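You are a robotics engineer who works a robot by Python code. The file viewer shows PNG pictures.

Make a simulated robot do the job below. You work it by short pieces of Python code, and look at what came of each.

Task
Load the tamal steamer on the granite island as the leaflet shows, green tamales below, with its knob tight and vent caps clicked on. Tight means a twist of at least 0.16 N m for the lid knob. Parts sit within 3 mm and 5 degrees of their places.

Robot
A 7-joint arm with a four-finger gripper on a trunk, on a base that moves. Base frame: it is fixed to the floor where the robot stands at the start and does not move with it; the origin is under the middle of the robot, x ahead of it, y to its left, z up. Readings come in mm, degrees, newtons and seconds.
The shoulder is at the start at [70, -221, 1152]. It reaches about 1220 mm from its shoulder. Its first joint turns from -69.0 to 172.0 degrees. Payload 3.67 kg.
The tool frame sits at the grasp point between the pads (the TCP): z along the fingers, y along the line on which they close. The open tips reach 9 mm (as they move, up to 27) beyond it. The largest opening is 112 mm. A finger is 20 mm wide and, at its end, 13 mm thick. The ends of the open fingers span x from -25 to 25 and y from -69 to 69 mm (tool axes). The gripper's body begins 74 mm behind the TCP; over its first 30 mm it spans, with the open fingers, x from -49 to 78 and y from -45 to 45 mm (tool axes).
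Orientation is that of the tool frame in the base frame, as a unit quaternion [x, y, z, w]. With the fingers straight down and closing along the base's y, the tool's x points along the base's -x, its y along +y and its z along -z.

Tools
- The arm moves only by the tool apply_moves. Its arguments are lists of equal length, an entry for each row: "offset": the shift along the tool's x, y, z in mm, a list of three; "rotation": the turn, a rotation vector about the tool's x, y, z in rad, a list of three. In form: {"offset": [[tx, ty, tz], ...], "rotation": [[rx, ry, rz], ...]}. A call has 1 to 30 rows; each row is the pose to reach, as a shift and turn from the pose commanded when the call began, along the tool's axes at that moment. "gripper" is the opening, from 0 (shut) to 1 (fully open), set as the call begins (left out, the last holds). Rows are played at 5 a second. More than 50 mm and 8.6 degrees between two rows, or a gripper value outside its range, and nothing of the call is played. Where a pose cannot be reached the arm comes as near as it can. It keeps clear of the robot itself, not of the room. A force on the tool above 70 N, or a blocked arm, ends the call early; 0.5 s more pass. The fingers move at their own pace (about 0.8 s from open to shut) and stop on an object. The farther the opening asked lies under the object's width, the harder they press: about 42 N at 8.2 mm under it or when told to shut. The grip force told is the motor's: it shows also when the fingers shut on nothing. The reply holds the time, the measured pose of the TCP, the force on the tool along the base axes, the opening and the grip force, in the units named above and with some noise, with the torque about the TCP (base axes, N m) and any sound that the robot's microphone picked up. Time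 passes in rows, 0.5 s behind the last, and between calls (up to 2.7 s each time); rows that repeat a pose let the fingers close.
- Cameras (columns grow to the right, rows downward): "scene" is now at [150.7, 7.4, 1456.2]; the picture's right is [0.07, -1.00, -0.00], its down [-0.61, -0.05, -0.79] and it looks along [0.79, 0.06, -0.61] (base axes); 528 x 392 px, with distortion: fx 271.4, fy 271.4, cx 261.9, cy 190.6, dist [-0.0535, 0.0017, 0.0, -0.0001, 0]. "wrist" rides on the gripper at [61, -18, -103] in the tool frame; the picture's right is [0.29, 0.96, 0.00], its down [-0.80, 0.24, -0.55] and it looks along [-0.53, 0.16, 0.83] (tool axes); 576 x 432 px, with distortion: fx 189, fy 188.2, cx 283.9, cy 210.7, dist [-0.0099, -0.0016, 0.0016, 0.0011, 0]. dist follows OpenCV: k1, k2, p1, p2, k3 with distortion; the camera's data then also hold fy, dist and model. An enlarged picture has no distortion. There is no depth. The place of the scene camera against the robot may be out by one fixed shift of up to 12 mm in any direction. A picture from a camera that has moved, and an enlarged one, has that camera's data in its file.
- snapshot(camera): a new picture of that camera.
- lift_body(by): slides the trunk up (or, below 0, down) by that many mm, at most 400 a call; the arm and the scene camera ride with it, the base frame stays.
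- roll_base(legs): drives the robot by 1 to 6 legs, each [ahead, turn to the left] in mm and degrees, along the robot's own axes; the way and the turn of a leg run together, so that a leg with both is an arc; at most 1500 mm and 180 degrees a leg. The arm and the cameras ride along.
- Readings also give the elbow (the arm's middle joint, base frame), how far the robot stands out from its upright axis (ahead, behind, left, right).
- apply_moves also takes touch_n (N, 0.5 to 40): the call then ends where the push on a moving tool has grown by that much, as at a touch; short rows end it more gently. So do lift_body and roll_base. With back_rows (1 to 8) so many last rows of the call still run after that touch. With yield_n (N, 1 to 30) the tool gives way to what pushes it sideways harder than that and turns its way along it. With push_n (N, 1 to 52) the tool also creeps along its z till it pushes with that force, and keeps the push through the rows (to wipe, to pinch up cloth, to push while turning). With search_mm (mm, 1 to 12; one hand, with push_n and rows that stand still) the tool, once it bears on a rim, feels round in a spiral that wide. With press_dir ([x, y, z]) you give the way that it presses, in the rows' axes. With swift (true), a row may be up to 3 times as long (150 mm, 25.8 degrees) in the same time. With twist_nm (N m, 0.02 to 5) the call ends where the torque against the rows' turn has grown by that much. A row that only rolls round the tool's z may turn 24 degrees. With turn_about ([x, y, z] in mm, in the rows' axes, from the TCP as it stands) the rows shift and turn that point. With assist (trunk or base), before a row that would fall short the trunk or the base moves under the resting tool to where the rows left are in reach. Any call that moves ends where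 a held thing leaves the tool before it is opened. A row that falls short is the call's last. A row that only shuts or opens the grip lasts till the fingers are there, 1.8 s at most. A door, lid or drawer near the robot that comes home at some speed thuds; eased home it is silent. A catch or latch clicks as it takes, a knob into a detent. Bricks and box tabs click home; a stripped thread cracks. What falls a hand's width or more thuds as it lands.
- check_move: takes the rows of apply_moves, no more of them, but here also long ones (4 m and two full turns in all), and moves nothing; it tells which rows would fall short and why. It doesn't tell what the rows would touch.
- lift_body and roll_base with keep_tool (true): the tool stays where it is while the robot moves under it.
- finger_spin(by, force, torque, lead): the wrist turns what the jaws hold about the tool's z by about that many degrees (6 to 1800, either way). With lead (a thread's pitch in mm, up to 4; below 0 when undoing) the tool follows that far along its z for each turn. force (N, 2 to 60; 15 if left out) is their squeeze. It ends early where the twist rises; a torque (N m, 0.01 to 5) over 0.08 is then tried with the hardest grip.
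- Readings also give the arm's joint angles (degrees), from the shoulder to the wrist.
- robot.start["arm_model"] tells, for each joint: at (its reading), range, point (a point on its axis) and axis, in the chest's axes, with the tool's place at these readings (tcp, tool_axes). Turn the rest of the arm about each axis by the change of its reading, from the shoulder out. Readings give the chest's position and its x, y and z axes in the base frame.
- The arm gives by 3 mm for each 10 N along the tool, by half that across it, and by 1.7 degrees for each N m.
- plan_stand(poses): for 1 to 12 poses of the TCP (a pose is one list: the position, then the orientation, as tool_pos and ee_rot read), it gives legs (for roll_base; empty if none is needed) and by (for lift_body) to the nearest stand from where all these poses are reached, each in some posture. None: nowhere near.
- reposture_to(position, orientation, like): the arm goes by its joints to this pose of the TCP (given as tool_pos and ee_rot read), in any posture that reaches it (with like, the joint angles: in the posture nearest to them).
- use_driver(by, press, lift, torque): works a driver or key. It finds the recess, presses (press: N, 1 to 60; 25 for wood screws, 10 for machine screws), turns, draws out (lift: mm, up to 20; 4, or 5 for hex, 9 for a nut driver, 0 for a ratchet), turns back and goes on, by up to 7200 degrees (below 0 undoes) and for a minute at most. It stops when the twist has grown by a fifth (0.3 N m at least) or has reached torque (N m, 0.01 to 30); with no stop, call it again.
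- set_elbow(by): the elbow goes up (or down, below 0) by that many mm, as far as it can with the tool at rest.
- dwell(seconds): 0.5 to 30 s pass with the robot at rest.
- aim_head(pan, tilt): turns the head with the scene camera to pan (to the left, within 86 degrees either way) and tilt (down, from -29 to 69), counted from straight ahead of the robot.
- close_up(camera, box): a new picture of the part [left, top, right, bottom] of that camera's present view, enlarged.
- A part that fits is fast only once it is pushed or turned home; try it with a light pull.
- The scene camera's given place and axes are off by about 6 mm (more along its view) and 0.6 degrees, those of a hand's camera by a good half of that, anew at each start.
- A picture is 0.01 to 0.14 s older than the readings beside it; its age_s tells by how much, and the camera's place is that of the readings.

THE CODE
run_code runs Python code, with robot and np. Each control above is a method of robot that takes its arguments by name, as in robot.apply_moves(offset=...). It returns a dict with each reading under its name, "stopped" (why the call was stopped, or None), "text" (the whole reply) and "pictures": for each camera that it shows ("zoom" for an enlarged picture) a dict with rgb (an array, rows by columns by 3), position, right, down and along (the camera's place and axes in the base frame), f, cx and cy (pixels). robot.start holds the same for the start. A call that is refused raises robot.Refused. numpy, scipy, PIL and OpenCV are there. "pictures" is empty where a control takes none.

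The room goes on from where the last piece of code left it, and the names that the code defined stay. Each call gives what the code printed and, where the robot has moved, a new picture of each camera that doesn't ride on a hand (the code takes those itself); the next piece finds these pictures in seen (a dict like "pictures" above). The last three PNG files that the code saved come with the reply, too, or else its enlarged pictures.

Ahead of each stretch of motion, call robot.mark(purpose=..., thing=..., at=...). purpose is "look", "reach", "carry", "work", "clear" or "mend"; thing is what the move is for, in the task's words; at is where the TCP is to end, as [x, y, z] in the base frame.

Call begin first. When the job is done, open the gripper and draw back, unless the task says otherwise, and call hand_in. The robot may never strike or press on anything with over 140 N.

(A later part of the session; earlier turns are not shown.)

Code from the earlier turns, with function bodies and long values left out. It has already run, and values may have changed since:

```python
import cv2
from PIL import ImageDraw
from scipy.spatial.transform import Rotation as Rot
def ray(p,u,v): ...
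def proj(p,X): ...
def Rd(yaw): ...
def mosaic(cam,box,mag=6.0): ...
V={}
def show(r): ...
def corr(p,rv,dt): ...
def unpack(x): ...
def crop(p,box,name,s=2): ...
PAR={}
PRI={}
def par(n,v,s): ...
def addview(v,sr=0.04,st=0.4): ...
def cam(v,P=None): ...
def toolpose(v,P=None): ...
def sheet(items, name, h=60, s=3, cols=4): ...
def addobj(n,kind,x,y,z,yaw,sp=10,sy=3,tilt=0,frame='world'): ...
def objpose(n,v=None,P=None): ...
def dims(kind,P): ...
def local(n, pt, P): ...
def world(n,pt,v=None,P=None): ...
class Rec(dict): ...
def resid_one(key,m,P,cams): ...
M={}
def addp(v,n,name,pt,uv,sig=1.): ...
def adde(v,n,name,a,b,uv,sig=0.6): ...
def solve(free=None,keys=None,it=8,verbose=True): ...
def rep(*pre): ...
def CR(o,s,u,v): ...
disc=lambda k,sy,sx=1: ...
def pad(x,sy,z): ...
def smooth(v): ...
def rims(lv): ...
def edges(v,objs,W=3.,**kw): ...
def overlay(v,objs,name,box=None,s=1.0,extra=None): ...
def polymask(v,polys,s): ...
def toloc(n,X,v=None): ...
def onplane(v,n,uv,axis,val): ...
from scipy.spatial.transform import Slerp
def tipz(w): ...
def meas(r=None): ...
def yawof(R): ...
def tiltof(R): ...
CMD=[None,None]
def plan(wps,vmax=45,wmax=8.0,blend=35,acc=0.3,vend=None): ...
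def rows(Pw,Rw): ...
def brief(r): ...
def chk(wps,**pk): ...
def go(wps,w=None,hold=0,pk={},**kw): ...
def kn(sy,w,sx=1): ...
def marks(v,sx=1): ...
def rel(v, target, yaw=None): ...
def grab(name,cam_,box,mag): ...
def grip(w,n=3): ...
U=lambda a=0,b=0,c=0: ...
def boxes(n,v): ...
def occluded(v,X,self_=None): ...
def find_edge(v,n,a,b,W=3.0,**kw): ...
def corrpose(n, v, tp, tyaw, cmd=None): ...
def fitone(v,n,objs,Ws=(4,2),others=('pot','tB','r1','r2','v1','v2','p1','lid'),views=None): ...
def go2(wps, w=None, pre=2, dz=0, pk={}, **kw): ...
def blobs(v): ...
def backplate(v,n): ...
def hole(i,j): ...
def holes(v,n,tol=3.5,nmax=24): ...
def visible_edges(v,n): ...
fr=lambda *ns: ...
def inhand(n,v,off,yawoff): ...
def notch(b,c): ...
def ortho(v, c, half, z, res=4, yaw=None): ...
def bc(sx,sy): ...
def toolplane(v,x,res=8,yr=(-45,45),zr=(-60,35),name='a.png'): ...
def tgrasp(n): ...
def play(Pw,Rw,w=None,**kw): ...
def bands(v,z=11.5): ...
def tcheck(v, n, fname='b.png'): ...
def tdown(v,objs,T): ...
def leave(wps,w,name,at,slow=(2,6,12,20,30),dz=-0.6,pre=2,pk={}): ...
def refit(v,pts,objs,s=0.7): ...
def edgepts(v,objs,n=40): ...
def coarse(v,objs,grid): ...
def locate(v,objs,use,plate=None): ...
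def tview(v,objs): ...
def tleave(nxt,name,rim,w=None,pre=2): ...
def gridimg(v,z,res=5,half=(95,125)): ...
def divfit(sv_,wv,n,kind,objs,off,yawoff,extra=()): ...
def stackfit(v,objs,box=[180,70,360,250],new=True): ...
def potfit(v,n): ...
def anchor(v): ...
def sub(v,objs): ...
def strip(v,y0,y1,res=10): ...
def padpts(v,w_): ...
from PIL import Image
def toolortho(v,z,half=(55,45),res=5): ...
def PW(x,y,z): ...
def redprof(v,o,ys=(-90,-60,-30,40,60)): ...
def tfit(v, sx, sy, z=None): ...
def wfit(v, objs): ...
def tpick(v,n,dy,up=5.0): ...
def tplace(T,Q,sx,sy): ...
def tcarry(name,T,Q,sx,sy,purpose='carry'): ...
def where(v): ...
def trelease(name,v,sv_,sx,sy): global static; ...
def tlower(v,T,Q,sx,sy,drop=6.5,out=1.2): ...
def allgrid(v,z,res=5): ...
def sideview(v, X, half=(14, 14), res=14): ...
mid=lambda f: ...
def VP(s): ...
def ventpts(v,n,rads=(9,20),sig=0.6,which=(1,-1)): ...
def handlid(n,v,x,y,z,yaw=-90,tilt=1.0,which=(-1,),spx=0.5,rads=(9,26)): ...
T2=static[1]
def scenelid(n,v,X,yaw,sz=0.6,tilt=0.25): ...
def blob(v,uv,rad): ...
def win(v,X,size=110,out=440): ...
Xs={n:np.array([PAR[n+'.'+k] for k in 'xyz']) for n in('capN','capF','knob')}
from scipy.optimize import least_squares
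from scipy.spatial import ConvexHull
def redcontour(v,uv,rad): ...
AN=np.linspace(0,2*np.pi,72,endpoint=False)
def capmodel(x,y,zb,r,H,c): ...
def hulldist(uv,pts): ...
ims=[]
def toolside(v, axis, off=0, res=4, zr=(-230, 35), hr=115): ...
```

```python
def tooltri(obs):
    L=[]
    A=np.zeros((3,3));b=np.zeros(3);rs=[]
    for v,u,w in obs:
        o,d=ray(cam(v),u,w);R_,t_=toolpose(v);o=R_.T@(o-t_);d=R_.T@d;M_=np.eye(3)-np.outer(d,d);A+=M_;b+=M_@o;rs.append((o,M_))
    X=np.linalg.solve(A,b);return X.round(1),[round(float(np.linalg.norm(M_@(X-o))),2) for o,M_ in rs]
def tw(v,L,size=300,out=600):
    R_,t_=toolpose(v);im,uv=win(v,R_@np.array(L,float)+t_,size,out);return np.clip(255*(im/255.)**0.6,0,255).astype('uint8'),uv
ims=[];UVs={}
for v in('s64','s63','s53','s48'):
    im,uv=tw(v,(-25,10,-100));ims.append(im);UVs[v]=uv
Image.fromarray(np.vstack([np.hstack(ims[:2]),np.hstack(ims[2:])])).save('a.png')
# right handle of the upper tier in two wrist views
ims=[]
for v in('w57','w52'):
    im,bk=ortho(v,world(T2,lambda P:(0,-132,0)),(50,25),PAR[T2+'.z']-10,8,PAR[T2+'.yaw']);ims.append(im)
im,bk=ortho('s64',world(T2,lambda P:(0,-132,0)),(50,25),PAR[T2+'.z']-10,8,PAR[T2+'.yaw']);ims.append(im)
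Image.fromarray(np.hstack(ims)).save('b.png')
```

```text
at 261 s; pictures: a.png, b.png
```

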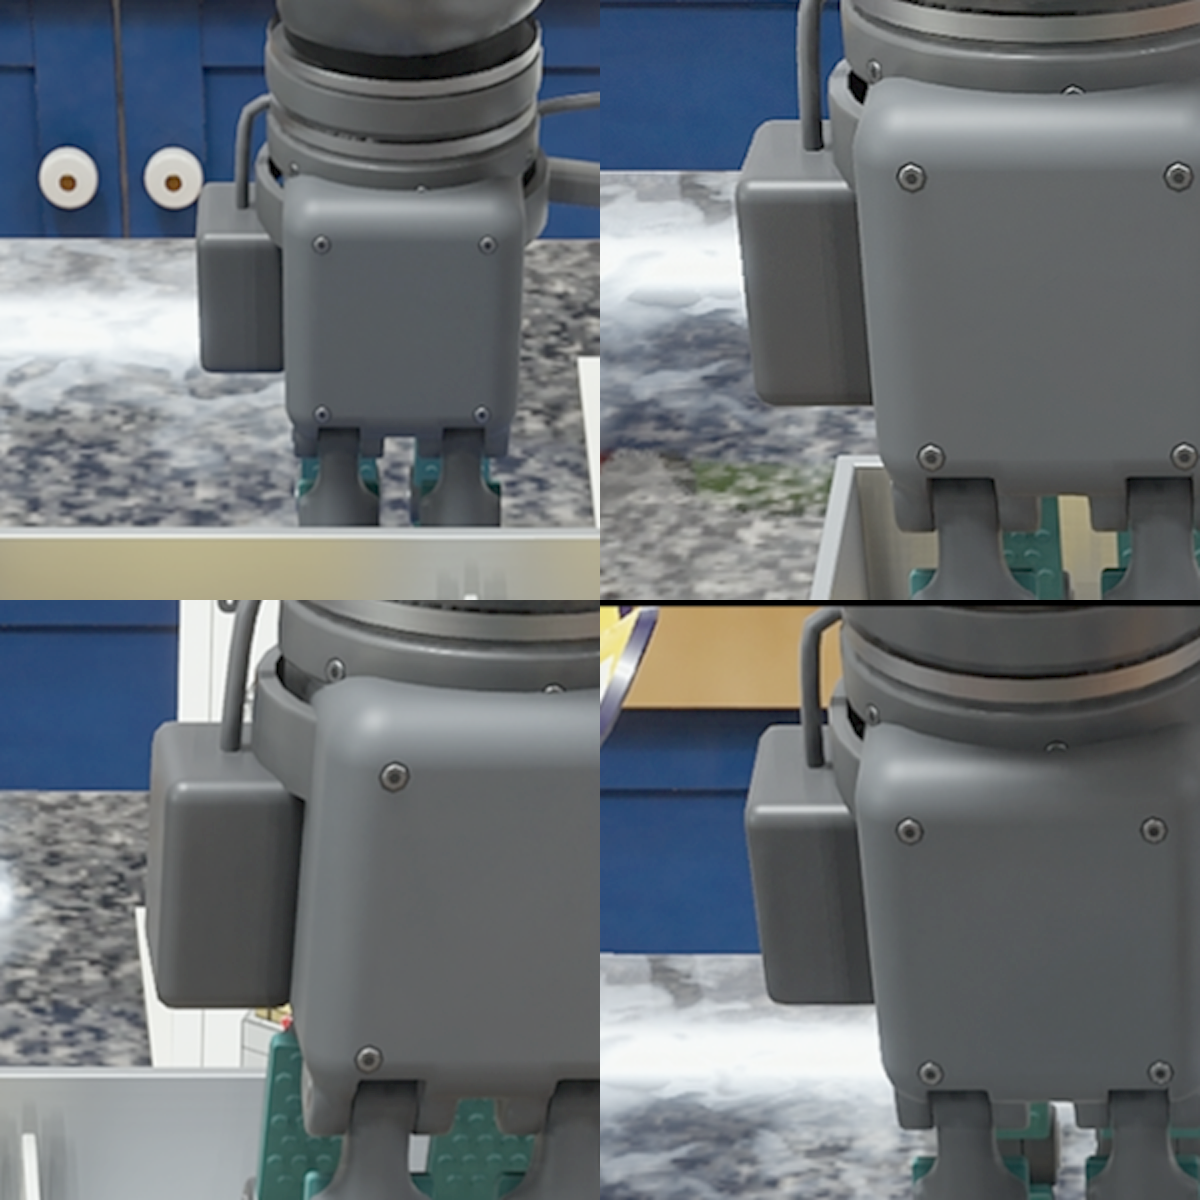

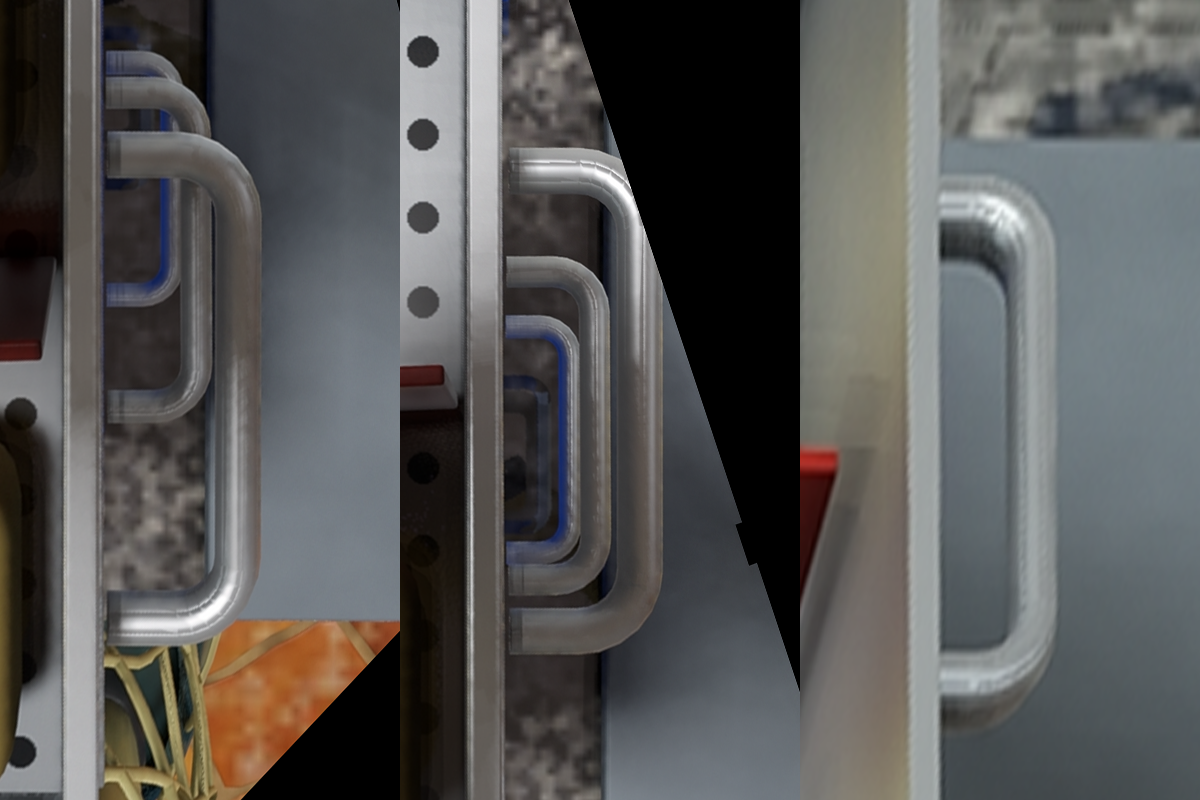

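```python
def cv_(v,a,b): return (v,)+tuple(UVs[v]+(np.array([a,b])-299.5)/2)
print('screw',tooltri([cv_('s64',321,244),cv_('s63',312,178),cv_('s53',394,176),cv_('s48',310,231)]))
print('screw',tooltri([cv_('s64',321,414),cv_('s63',332,457),cv_('s53',368,459),cv_('s48',331,473)]))
print('box front top',tooltri([cv_('s64',204,237),cv_('s63',148,185),cv_('s53',177,189),cv_('s48',157,210)]))
print('box back top',tooltri([cv_('s64',208,185),cv_('s63',163,123),cv_('s53',160,126),cv_('s48',168,129)]))
# knob
def knobmodel(x,y,zt,a,r):
    an=np.radians(a+np.arange(12)*30);return np.c_[x+r*np.cos(an),y+r*np.sin(an),0*an+zt]
uvk=win('s69',Xs['knob']-[0,0,10],120,480)[1];pk=uvk+(np.array([(205,70),(290,68),(345,100),(366,150),(353,205),(305,252),(232,279),(153,278),(90,247),(65,197)])-239.5)/4
uv0=win('w0',Xs['knob']-[0,0,10],100,400)[1];p0_=uv0+(np.array([(208,168),(260,177),(303,212),(320,257),(306,302),(268,335),(215,347),(160,336),(118,305),(102,260),(115,215),(155,180)])-199.5)/4
def f(q):
    o=[]
    for v,pts in(('s69',pk),('w0',p0_)):
        uv=proj(cam(v),knobmodel(*q));d=pts[:,None]-uv[None];i=np.linalg.norm(d,axis=2).argmin(1);o.append((pts-uv[i]).ravel())
    return np.concatenate(o)
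for a in(0,10,20):
    s=least_squares(f,[678,224.5,971,a,16],loss='soft_l1');print(s.x.round(2),np.std(s.fun).round(2))
kq=s.x
ims=[]
for v in('s69',):
    im,el=sideview(v,np.array([kq[0],kq[1],952.]),(45,30),12);print(el);im=Image.fromarray(np.clip(255*(im/255.)**0.5,0,255).astype('uint8'));d=ImageDraw.Draw(im)
    for b in range(-25,26,1): d.line([(30+b)*12,45*12-(6 if b%5 else 14),(30+b)*12,45*12],fill=(255,255,0))
    for h in(931.7,kq[2]): d.line([0,(45-(h-952))*12,720,(45-(h-952))*12],fill=(255,0,0))
im.save('a.png')
```

```text
screw (array([ -18.4,   47.3, -131.1]), [1.3, 0.7, 0.41, 0.22])
screw (array([-18.4,  47.1, -89.6]), [1.42, 0.85, 0.4, 0.22])
box front top (array([ -46. ,   18.6, -120.1]), [1.34, 0.86, 0.46, 0.21])
box back top (array([ -46.5,   -7.4, -121.2]), [0.61, 0.48, 0.2, 0.12])
[687.23 228.89 961.7  -11.77  15.66] 0.51
[687.23 228.89 961.7   18.23  15.66] 0.51
[687.23 228.89 961.7   18.23  15.66] 0.51
44.965137052455866
at 261 s; pictures: a.png
```

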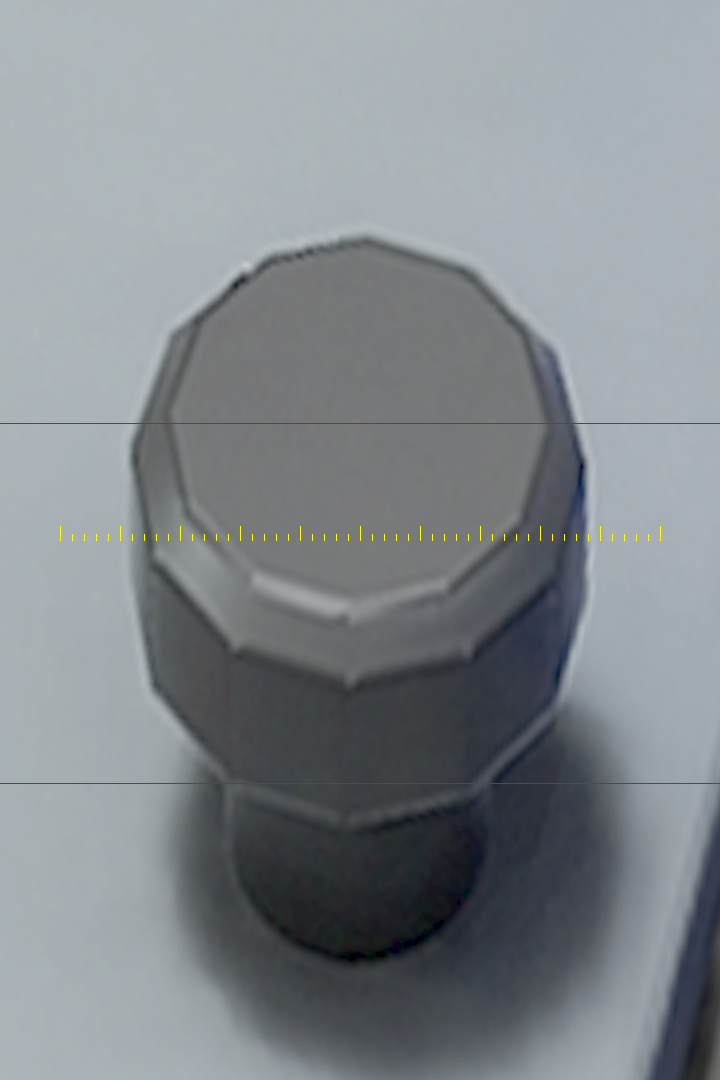

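```python
CAP={'capF':np.array([636.6,276.4,931.7]),'capN':np.array([588.6,222.7,931.7])};KN=np.array([684.1,227.9,965.])
g=CAP['capF']+[0,0,31];R=Rd(30);p0=CMD[0].copy();R0=CMD[1];mid=lambda f:Slerp([0,1],Rot.concatenate([R0,R]))(f)
r=leave([(np.r_[p0[:2],1184],R0,10),(np.r_[g[:2]+[8,-14],1182],mid(0.7),55),(g+[0,0,36],R)],36,'vent cap 1',g,pre=2,dz=0,slow=(3,9,18),pk=dict(acc=0.35,vend=0.28))
grab('s70','scene',[150,70,360,270],6);anchor('s70');scenelid('L70','s70',world('L68',(0,0,0)),PAR['L68.yaw'],sz=1.0)
grab('w70','wrist',[160,60,420,300],4);Image.fromarray(V['w70']['rgb']).save('b.png')
```

```text
rows 18
t=265.2 stop=None pos=[634.8, 277.9, 997.0] F=[-1.1, -0.2, 0.8] T=[-0.02, 0.01, -0.01] w=36.2 g=0.0 q=[132.7, 9.5, 50.0, 111.8, -53.3, -52.4, 61.3]
   > joints allow a turn about the tool's z of: [150.0, -240.0]
   tcp [634.41 277.75 996.99] yaw 29.81 tilt [ 0.14 -0.23] err [-2.19  1.35 -1.71] yawerr -0.19
elbow [609.7, -117.3, 1495.2]
s70 anchors 21 rms px 0.22
vent 1 [565.1 415.7] [566.1 416.1] 119
vent -1 [949.7 416. ] [950.5 416.6] 113
n 10 median|r| 0.29
L70 x=739.07(0.53) y=48.84(0.11) z=1119.27(0.28) yaw=4.50(0.09) rx=0.08(0.10) ry=0.07(0.12)
lid in tier frame [0.79 0.59 3.83] yaw 0.02
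at 265 s; pictures: scene, a.png, b.png
```

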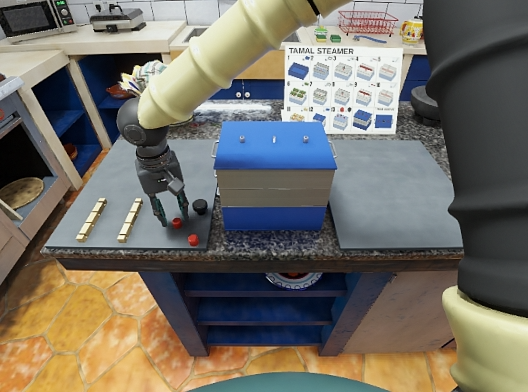

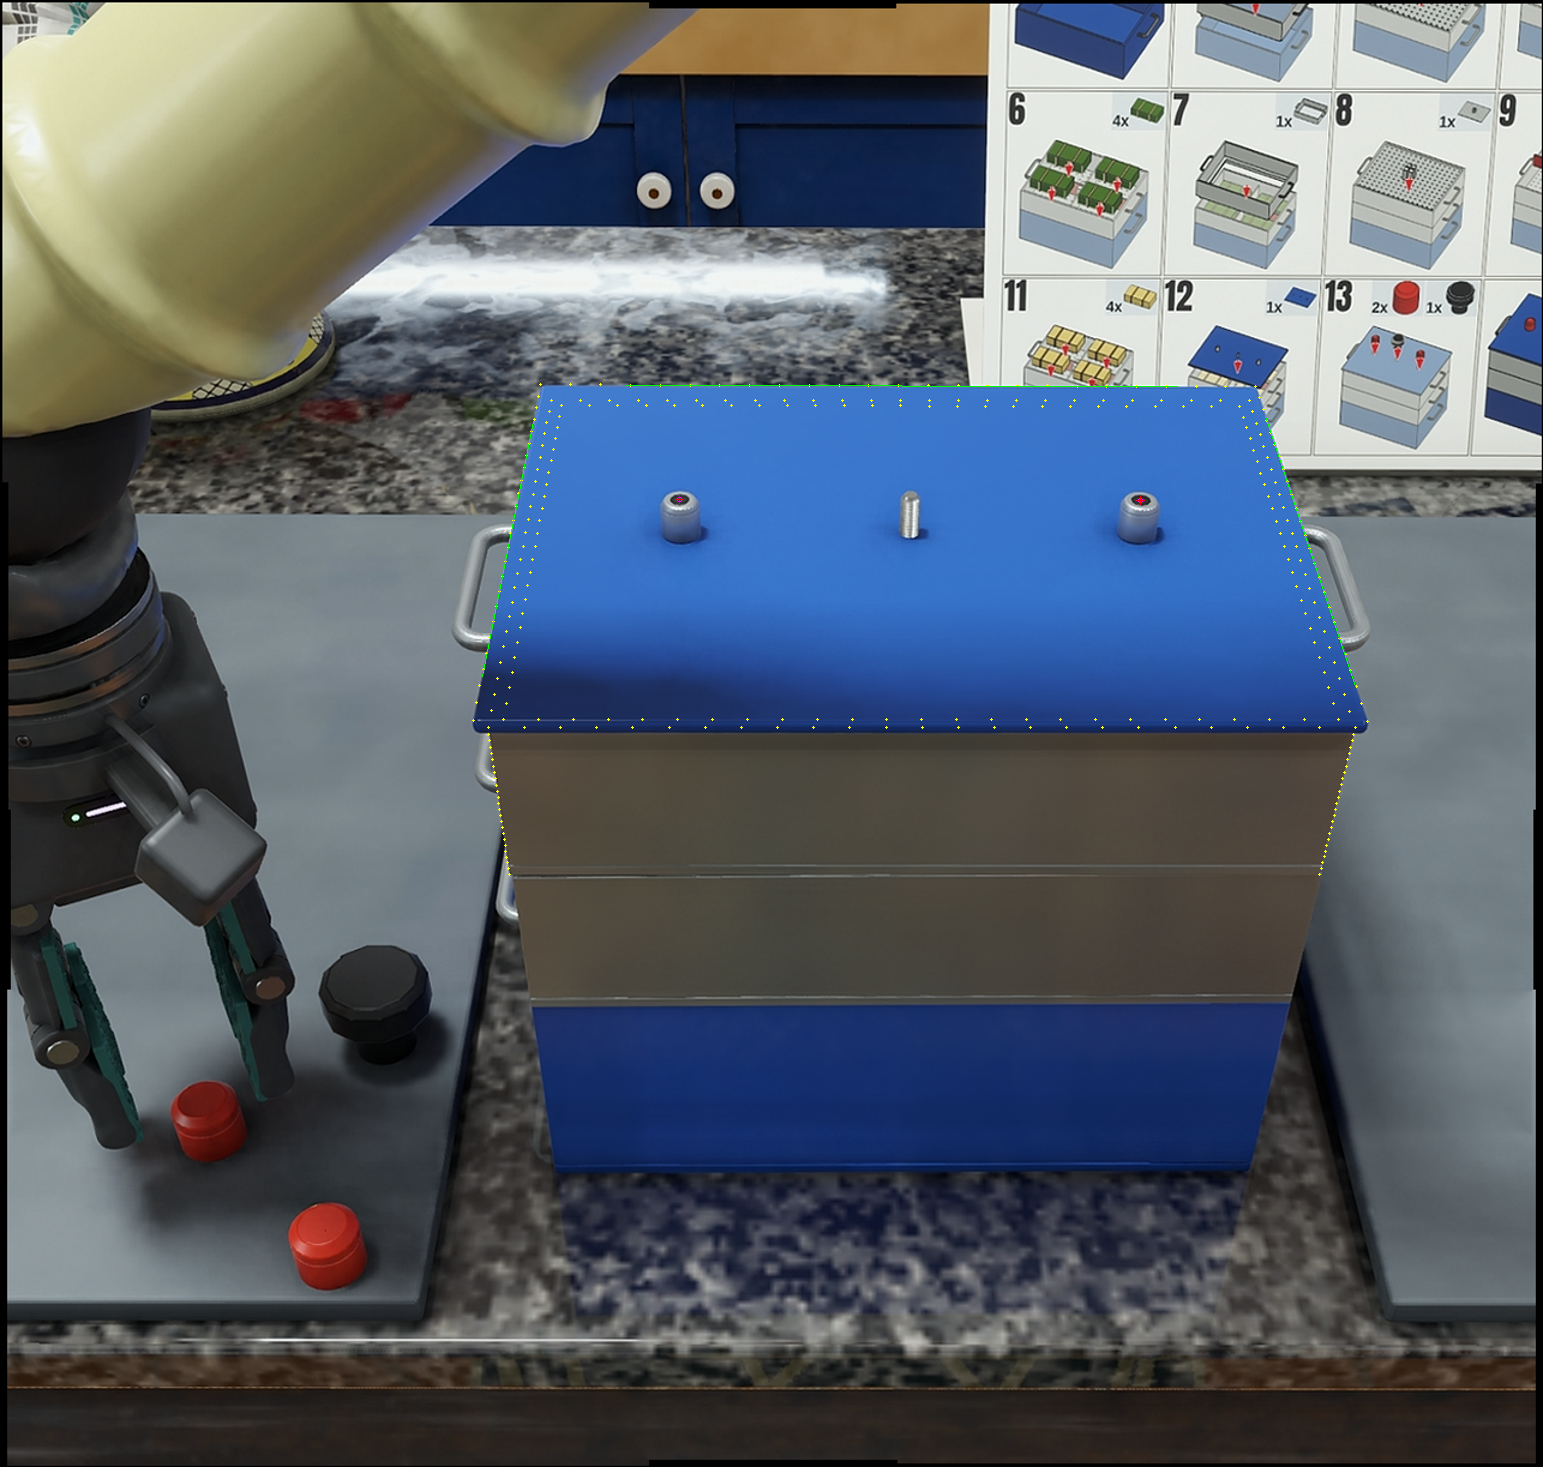

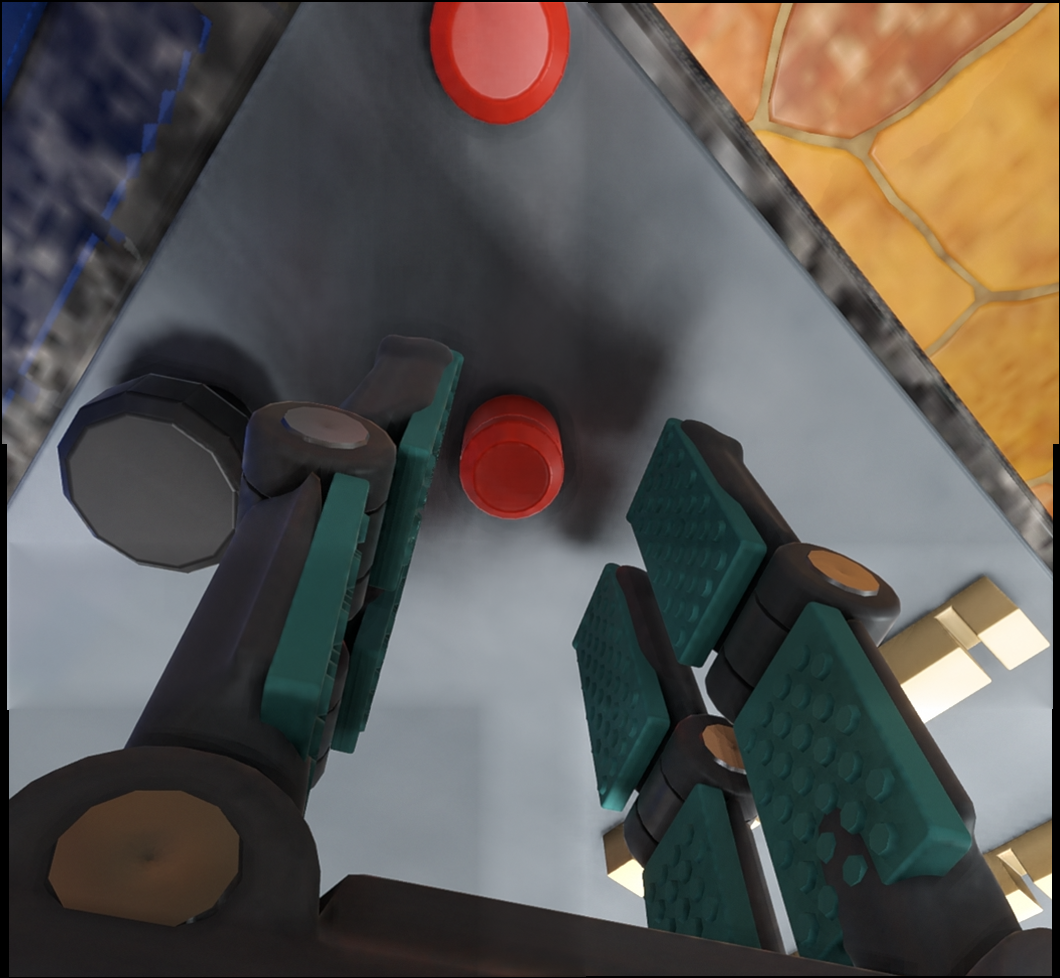

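```python
def capfit(v,X,free_z=False,rad=90,prm=(10.6,20,3)):
    C=redcontour(v,proj(cam(v),(X+[0,0,10])[None])[0],rad)
    f=lambda q:hulldist(proj(cam(v),capmodel(q[0],q[1],q[2] if free_z else X[2],*prm)),C)
    s=least_squares(f,X[:3] if free_z else X[:2],loss='soft_l1');print('cap',s.x.round(2),'rms',np.std(s.fun).round(2));return np.r_[s.x[:2],s.x[2] if free_z else X[2]]
C=redcontour('w70',proj(cam('w70'),(CAP['capF']+[0,0,10])[None])[0],90)
s=least_squares(lambda q:hulldist(proj(cam('w70'),capmodel(q[0],q[1],931.7,q[2],q[3],3)),C),[636,276,10.6,20],loss='soft_l1');print(s.x,np.std(s.fun))
cF=capfit('w70',CAP['capF'])
im=Image.fromarray(V['w70']['rgb']);d=ImageDraw.Draw(im)
for u,w in proj(cam('w70'),capmodel(*cF,10.6,20,3))[::3]: d.point([u,w],fill=(255,255,0))
pw=np.array([(70,473),(91,433),(137,412),(186,423),(225,459),(236,530),(187,566),(134,554),(88,519)],float)
def f(q):
    o=[]
    for v,pts in(('s69',pk),('w70',pw)):
        uv=proj(cam(v),knobmodel(*q));d_=pts[:,None]-uv[None];i=np.linalg.norm(d_,axis=2).argmin(1);o.append((pts-uv[i]).ravel()*(1 if v[0]=='s' else 0.5))
    return np.concatenate(o)
s=least_squares(f,[684,228,965,18,15.6],loss='soft_l1');print(s.x.round(2),np.std(s.fun).round(2));kq=s.x
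for u,w in proj(cam('w70'),knobmodel(*kq)): d.ellipse([u-2,w-2,u+2,w+2],outline=(255,255,0))
im.crop((0,300,700,650)).resize((1400,700),Image.BICUBIC).save('b.png')
```

```text
[636.76 277.04  11.21  18.61] 0.3629154518750101
cap [636.49 276.69] rms 0.67
[686.19 228.52 962.73  17.23  15.82] 2.48
at 265 s; pictures: b.png
```

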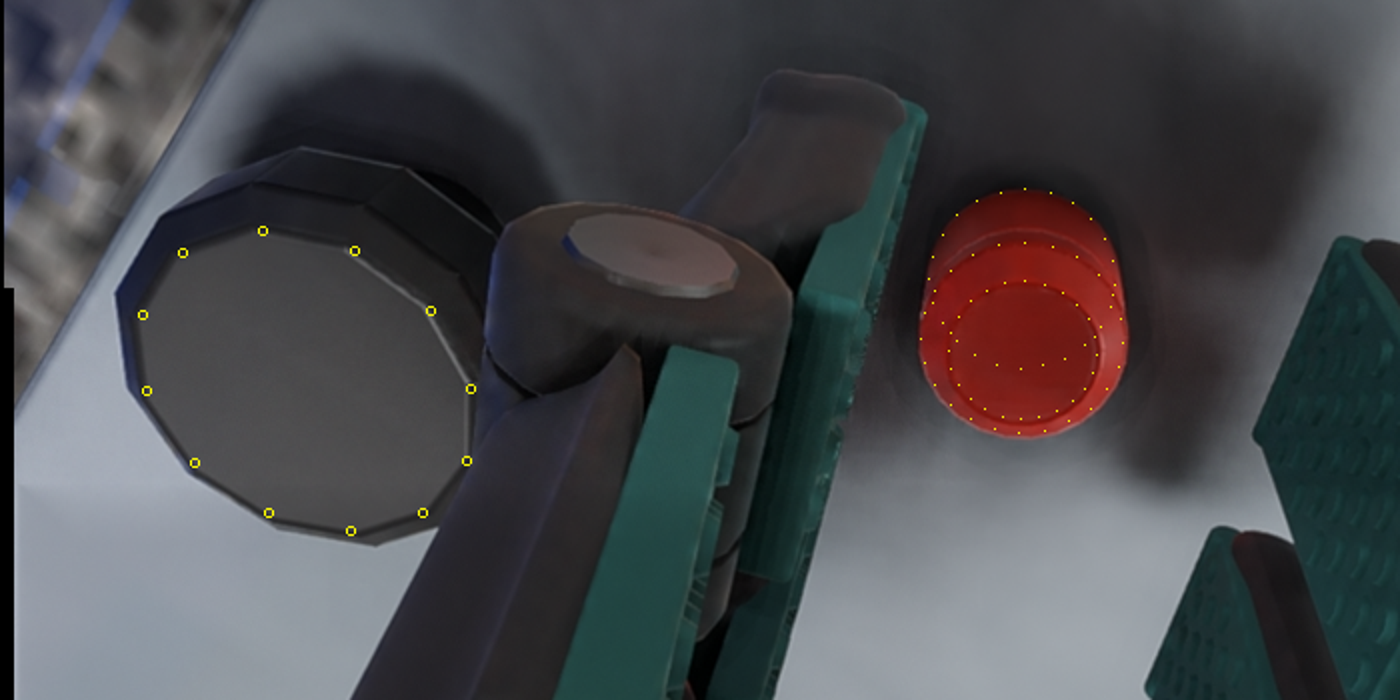

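```python
KN=np.array([686.2,228.5,962.7])
p,R=rel('w70',np.array([636.6,276.8,931.7+32.0]),30)
r=go([(p,R)],pk=dict(vmax=14,acc=0.45,vend=0.3))
r=grip(10,2)
grab('w71','wrist',[200,100,380,280],5)
def toolcap(v,z0=32,rad=130,prm=(11,20,3)):
    # cap in the tool frame, from its flat top
    R_,t_=toolpose(v);c=cam(v);im=Image.fromarray(V[v]['rgb']);d=ImageDraw.Draw(im)
    L=capmodel(0,0,0,*prm)*[1,1,-1]+[0,0,z0]
    for u,w in proj(c,L@R_.T+t_)[::2]: d.point([u,w],fill=(255,255,0))
    u,w=proj(c,(R_@np.array([0,0,z0-10.])+t_)[None])[0];return im.crop((int(u)-170,int(w)-170,int(u)+170,int(w)+170)).resize((1020,1020),Image.BICUBIC)
toolcap('w71').save('b.png')
```

```text
rows 5
t=266.9 stop=None pos=[639.4, 276.4, 965.6] F=[0.6, -0.2, -1.0] T=[0.01, 0.01, -0.03] w=36.2 g=0.0 q=[130.3, 8.7, 48.6, 111.6, -55.3, -50.4, 61.9]
   > joints allow a turn about the tool's z of: [140.0, -240.0]
   tcp [639.18 276.5  965.49] yaw 29.83 tilt [0.07 0.35] err [ 2.2  -0.45  1.79] yawerr -0.24
t=267.9 stop=None pos=[639.5, 276.1, 965.6] F=[-0.2, 0.4, 0.6] T=[0.0, -0.03, 0.0] w=19.6 g=34.0 q=[130.2, 8.8, 48.6, 111.6, -55.4, -50.4, 61.4]
   > mean force: [0.12, -0.12, 0.09]
   > joints allow a turn about the tool's z of: [140.0, -240.0]
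   tcp [638.91 276.05 965.71] yaw 30.36 tilt [0.07 0.31] err [ 1.93 -0.9   2.  ] yawerr 0.28
at 268 s; pictures: scene, b.png
```

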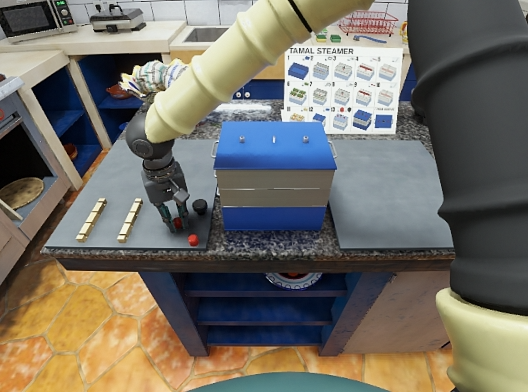

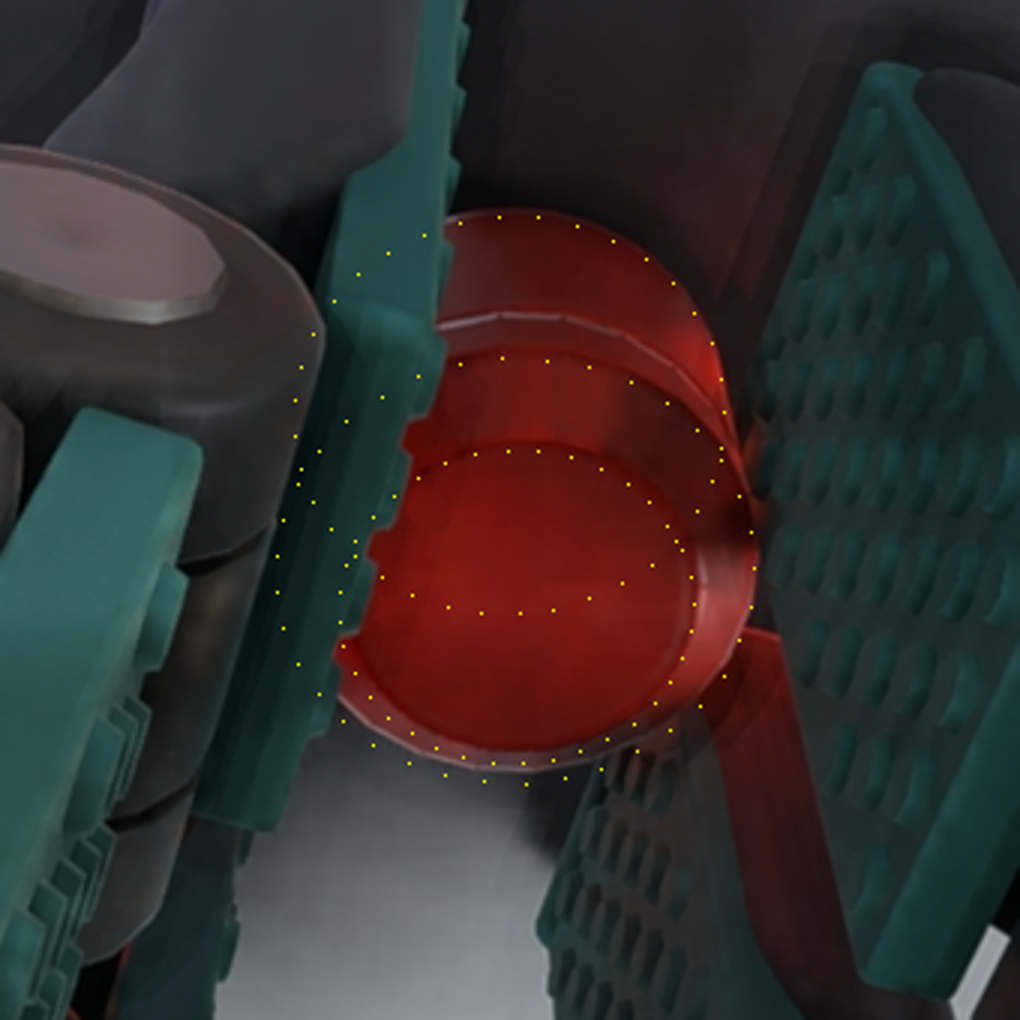

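```python
LID='L70';ZC=33.5
def capcarry(name,s,yaw):
    vt=world(LID,VP(s));R=Rd(yaw);p0=CMD[0].copy();R0=CMD[1];mid=lambda f:Slerp([0,1],Rot.concatenate([R0,R]))(f)
    robot.mark(purpose='carry',thing=name,at=(vt+[0,0,ZC-12]).tolist());d=vt-p0;d[2]=0;d/=np.linalg.norm(d)
    return go([(np.r_[p0[:2],1196]+d*6,mid(0.4),55),(np.r_[vt[:2],1192]-d*8,R,16),(vt+[0,0,ZC+7],R)],pk=dict(vmax=42,acc=0.28))
r=capcarry('vent cap 1',-1,4.5);print(r['elbow'])
grab('w72','wrist',[60,0,520,330],3)
def wristlid(v,which):
    V[v]['objs']=[LID]
    for k in 'xyz': PRI[v+'.'+k]=(0,1.0)
    for k in [k for k in M if k[0]==v]: M.pop(k)
    g=np.arange(-2.4,2.41,0.4);coarse(v,[LID],{v+'.x':g,v+'.y':g,v+'.z':g})
    ventpts(v,LID,which=which,rads=(14,14))
    for W in(4,2.5):
        edges(v,[LID],W);solve(free=fr(v),keys=[k for k in M if k[0]==v],verbose=W<3)
    rep(v);overlay(v,[LID],'b.png',None,1.0,extra=[world(LID,lambda P:(0,0,14)),world(LID,VP(1)),world(LID,VP(-1))])
wristlid('w72',(1,))
grab('s72','scene',[180,70,360,250],6);anchor('s72');Image.fromarray(V['s72']['rgb']).save('a.png')
```

```text
rows 16
t=271.7 stop=None pos=[747.2, -22.4, 1171.7] F=[0.7, 0.3, -0.1] T=[0.01, 0.05, -0.01] w=19.6 g=34.2 q=[152.6, 41.1, 38.0, 114.7, -50.7, -73.6, 58.8]
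   > joints allow a turn about the tool's z of: [180.0, -240.0]
   tcp [ 746.79  -22.26 1172.47] yaw 4.81 tilt [0.07 0.08] err [ 2.18 -0.97  0.52] yawerr 0.31
[511.8, -425.1, 1508.0]
vent 1 [1176.   685.7] [1176.5  688.1] 231
n 8 median|r| 0.34
  bad (('w72', 'L70', 'vent1'), [-0.9, -3.8])
w72 rx=-0.01(0.04) ry=0.01(0.04) rz=-0.01(0.03) x=-1.23(0.14) y=1.16(0.19) z=2.41(0.13)
s72 anchors 19 rms px 0.28
at 272 s; pictures: scene, b.png, a.png
```

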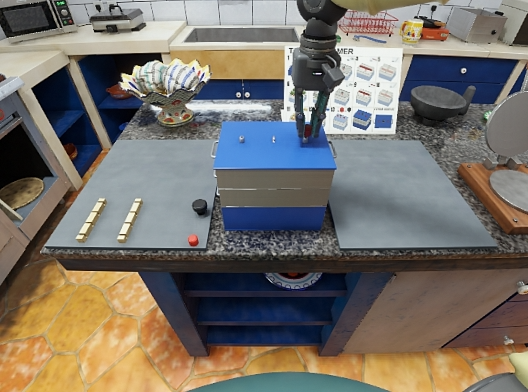

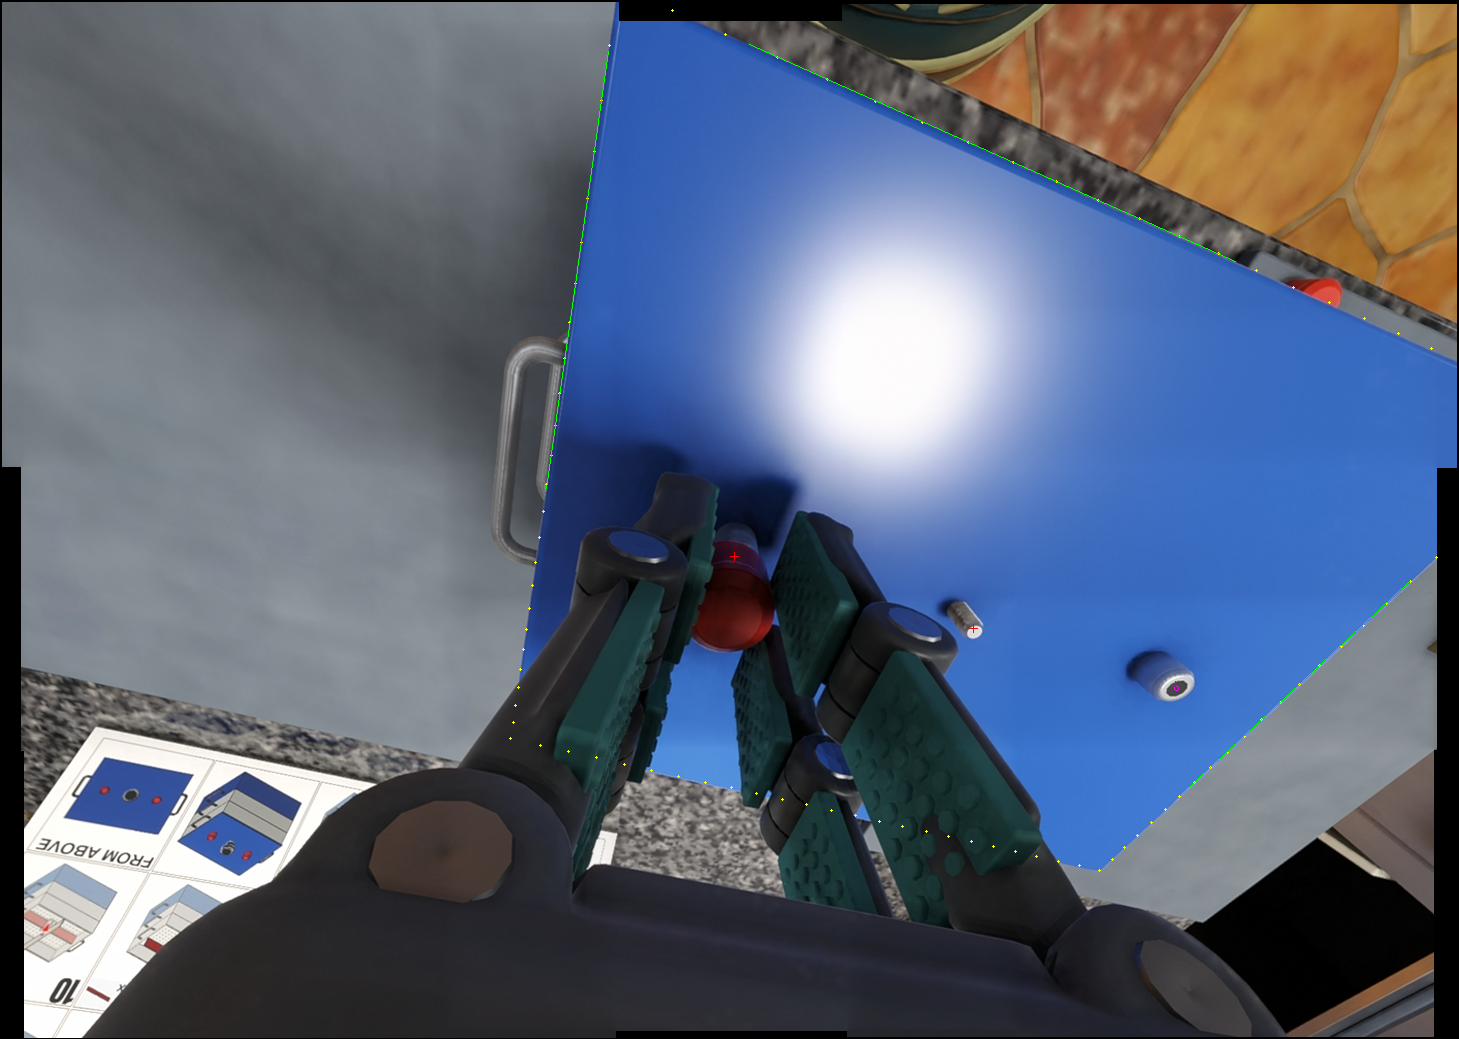

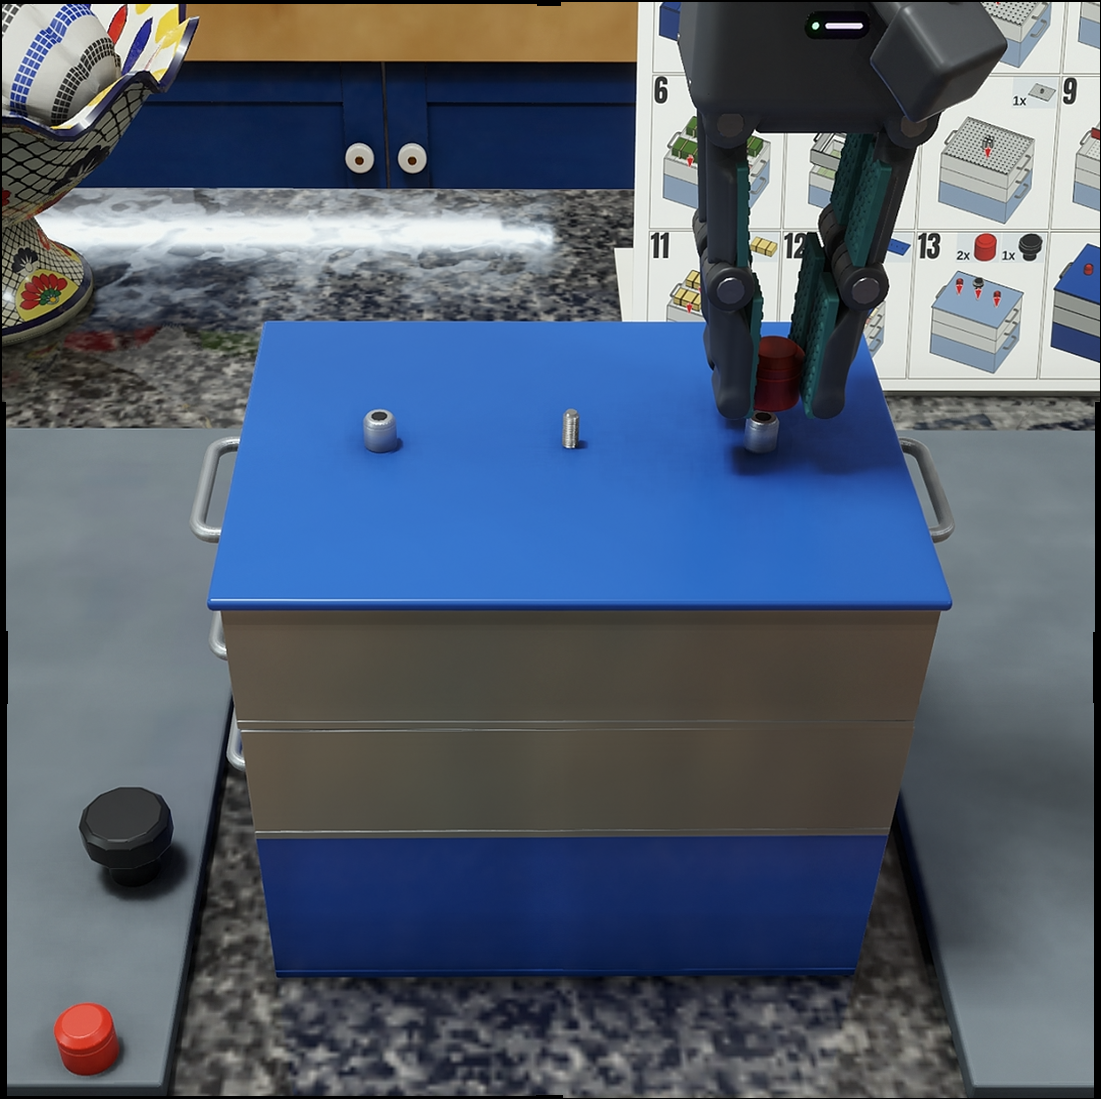

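```python
def circ(n,y,z,r,v=None): 
    R_,t_=objpose(n,v);return np.c_[r*np.cos(AN),y+r*np.sin(AN),0*AN+z]@R_.T+t_
def zoomat(v,X,curves,size=110,sc=5,gam=0.7):
    c=cam(v);uv=proj(c,np.array(X)[None])[0];im=cv2.resize(cv2.getRectSubPix(V[v]['rgb'],(size,size),(float(uv[0]),float(uv[1]))),None,fx=sc,fy=sc,interpolation=cv2.INTER_CUBIC)
    im=Image.fromarray(np.clip(255*(im/255.)**gam,0,255).astype('uint8'));d=ImageDraw.Draw(im)
    for C,col in curves:
        for u,w in (proj(c,C)[::2]-uv)*sc+(size*sc-1)/2: d.ellipse([u-1,w-1,u+1,w+1],fill=col)
    return np.array(im)
def lidcurves(n,v=None):
    Y=(255,255,0);vy=PAR['vent.y'];h=PAR['vent.h']
    return [(circ(n,s*vy,0,6,v),Y) for s in(-1,1)]+[(circ(n,s*vy,h,2.75,v),Y) for s in(-1,1)]+[(circ(n,0,0,3,v),Y),(circ(n,0,14,2,v),Y)]
def heldcap(v,zc):
    R_,t_=toolpose(v);return [(np.c_[r*np.cos(AN),r*np.sin(AN),0*AN+z]@R_.T+t_,(0,255,0)) for r,z in((11,zc),(8,zc-20))]
def lidzoom(v,n,zc=None,vv=None):
    cs=lidcurves(n,vv)+(heldcap(v,zc) if zc else [])
    return np.hstack([zoomat(v,world(n,lambda P:(0,y,z),vv),cs,size=sz,sc=sc) for y,z,sz,sc in((-70,16,140,4),(0,7,80,7),(70,6,80,7))])
Image.fromarray(lidzoom('w72',LID,ZC)).save('b.png')
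R_,t_=toolpose('w72');print('vent in tool frame',R_.T@(world(LID,VP(-1))-t_))
```

```text
vent in tool frame [ 4.22  1.41 40.45]
at 272 s; pictures: b.png
```

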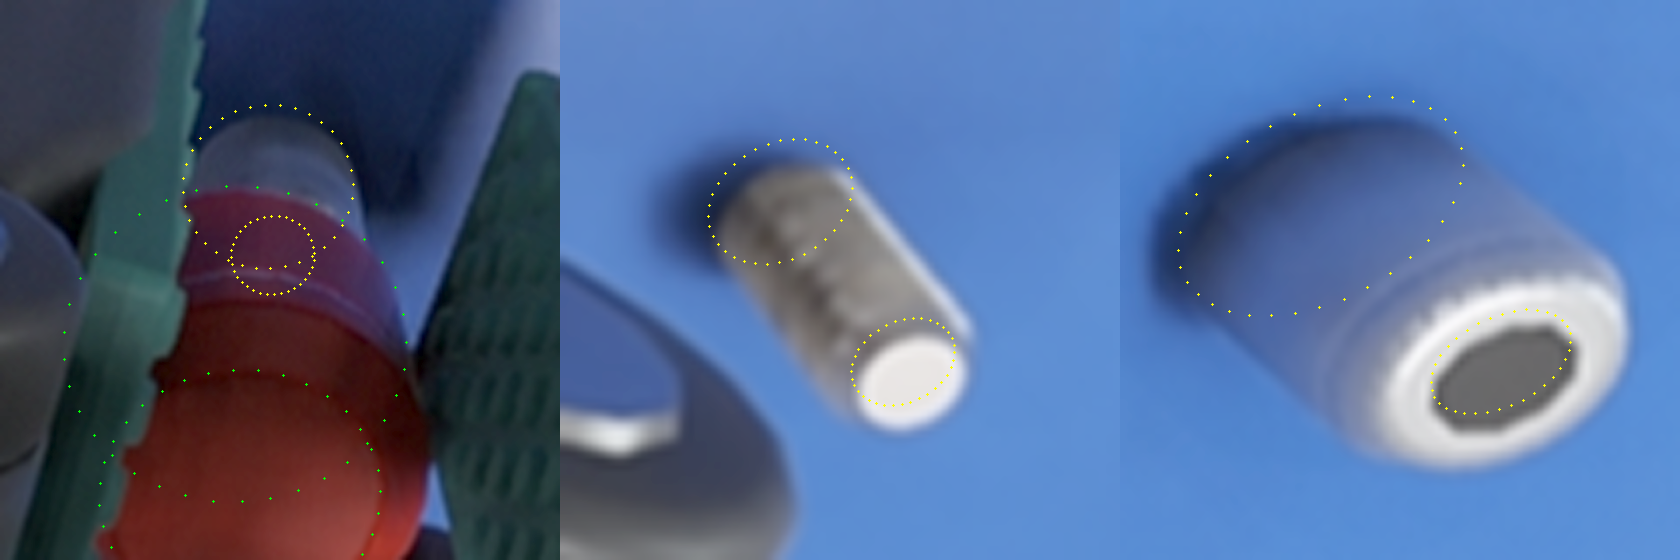

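```python
def centre(v,X,size,sc,px): return proj(cam(v),np.array(X)[None])[0]+(np.array(px)-(size*sc-1)/2)/sc
ST=lambda P:(0,0,14)
us=centre('w72',world(LID,lambda P:(0,0,7)),80,7,(911-560,382));uv_=centre('w72',world(LID,lambda P:(0,70,6)),80,7,(1505-1120,380))
for k in [k for k in M if k[0]=='w72']: M.pop(k)
addp('w72',LID,'stud',ST,us,0.5);addp('w72',LID,'v',VP(1),uv_,0.5)
solve(free=fr('w72'),keys=[k for k in M if k[0]=='w72']);rep('w72')
R_,t_=toolpose('w72');print('vent in tool frame',R_.T@(world(LID,VP(-1))-t_))
Image.fromarray(lidzoom('w72',LID,ZC)).save('b.png')
cs=lidcurves(LID)+heldcap('w72',ZC)
Image.fromarray(zoomat('s72',world(LID,lambda P:(0,-70,20)),cs,150,6)).save('a.png')
```

```text
n 4 median|r| 0.15
w72 rx=-0.00(0.04) ry=-0.02(0.04) rz=-0.00(0.04) x=-1.78(0.32) y=0.40(0.17) z=1.73(0.49)
vent in tool frame [ 3.42  2.29 40.58]
at 272 s; pictures: b.png, a.png
```

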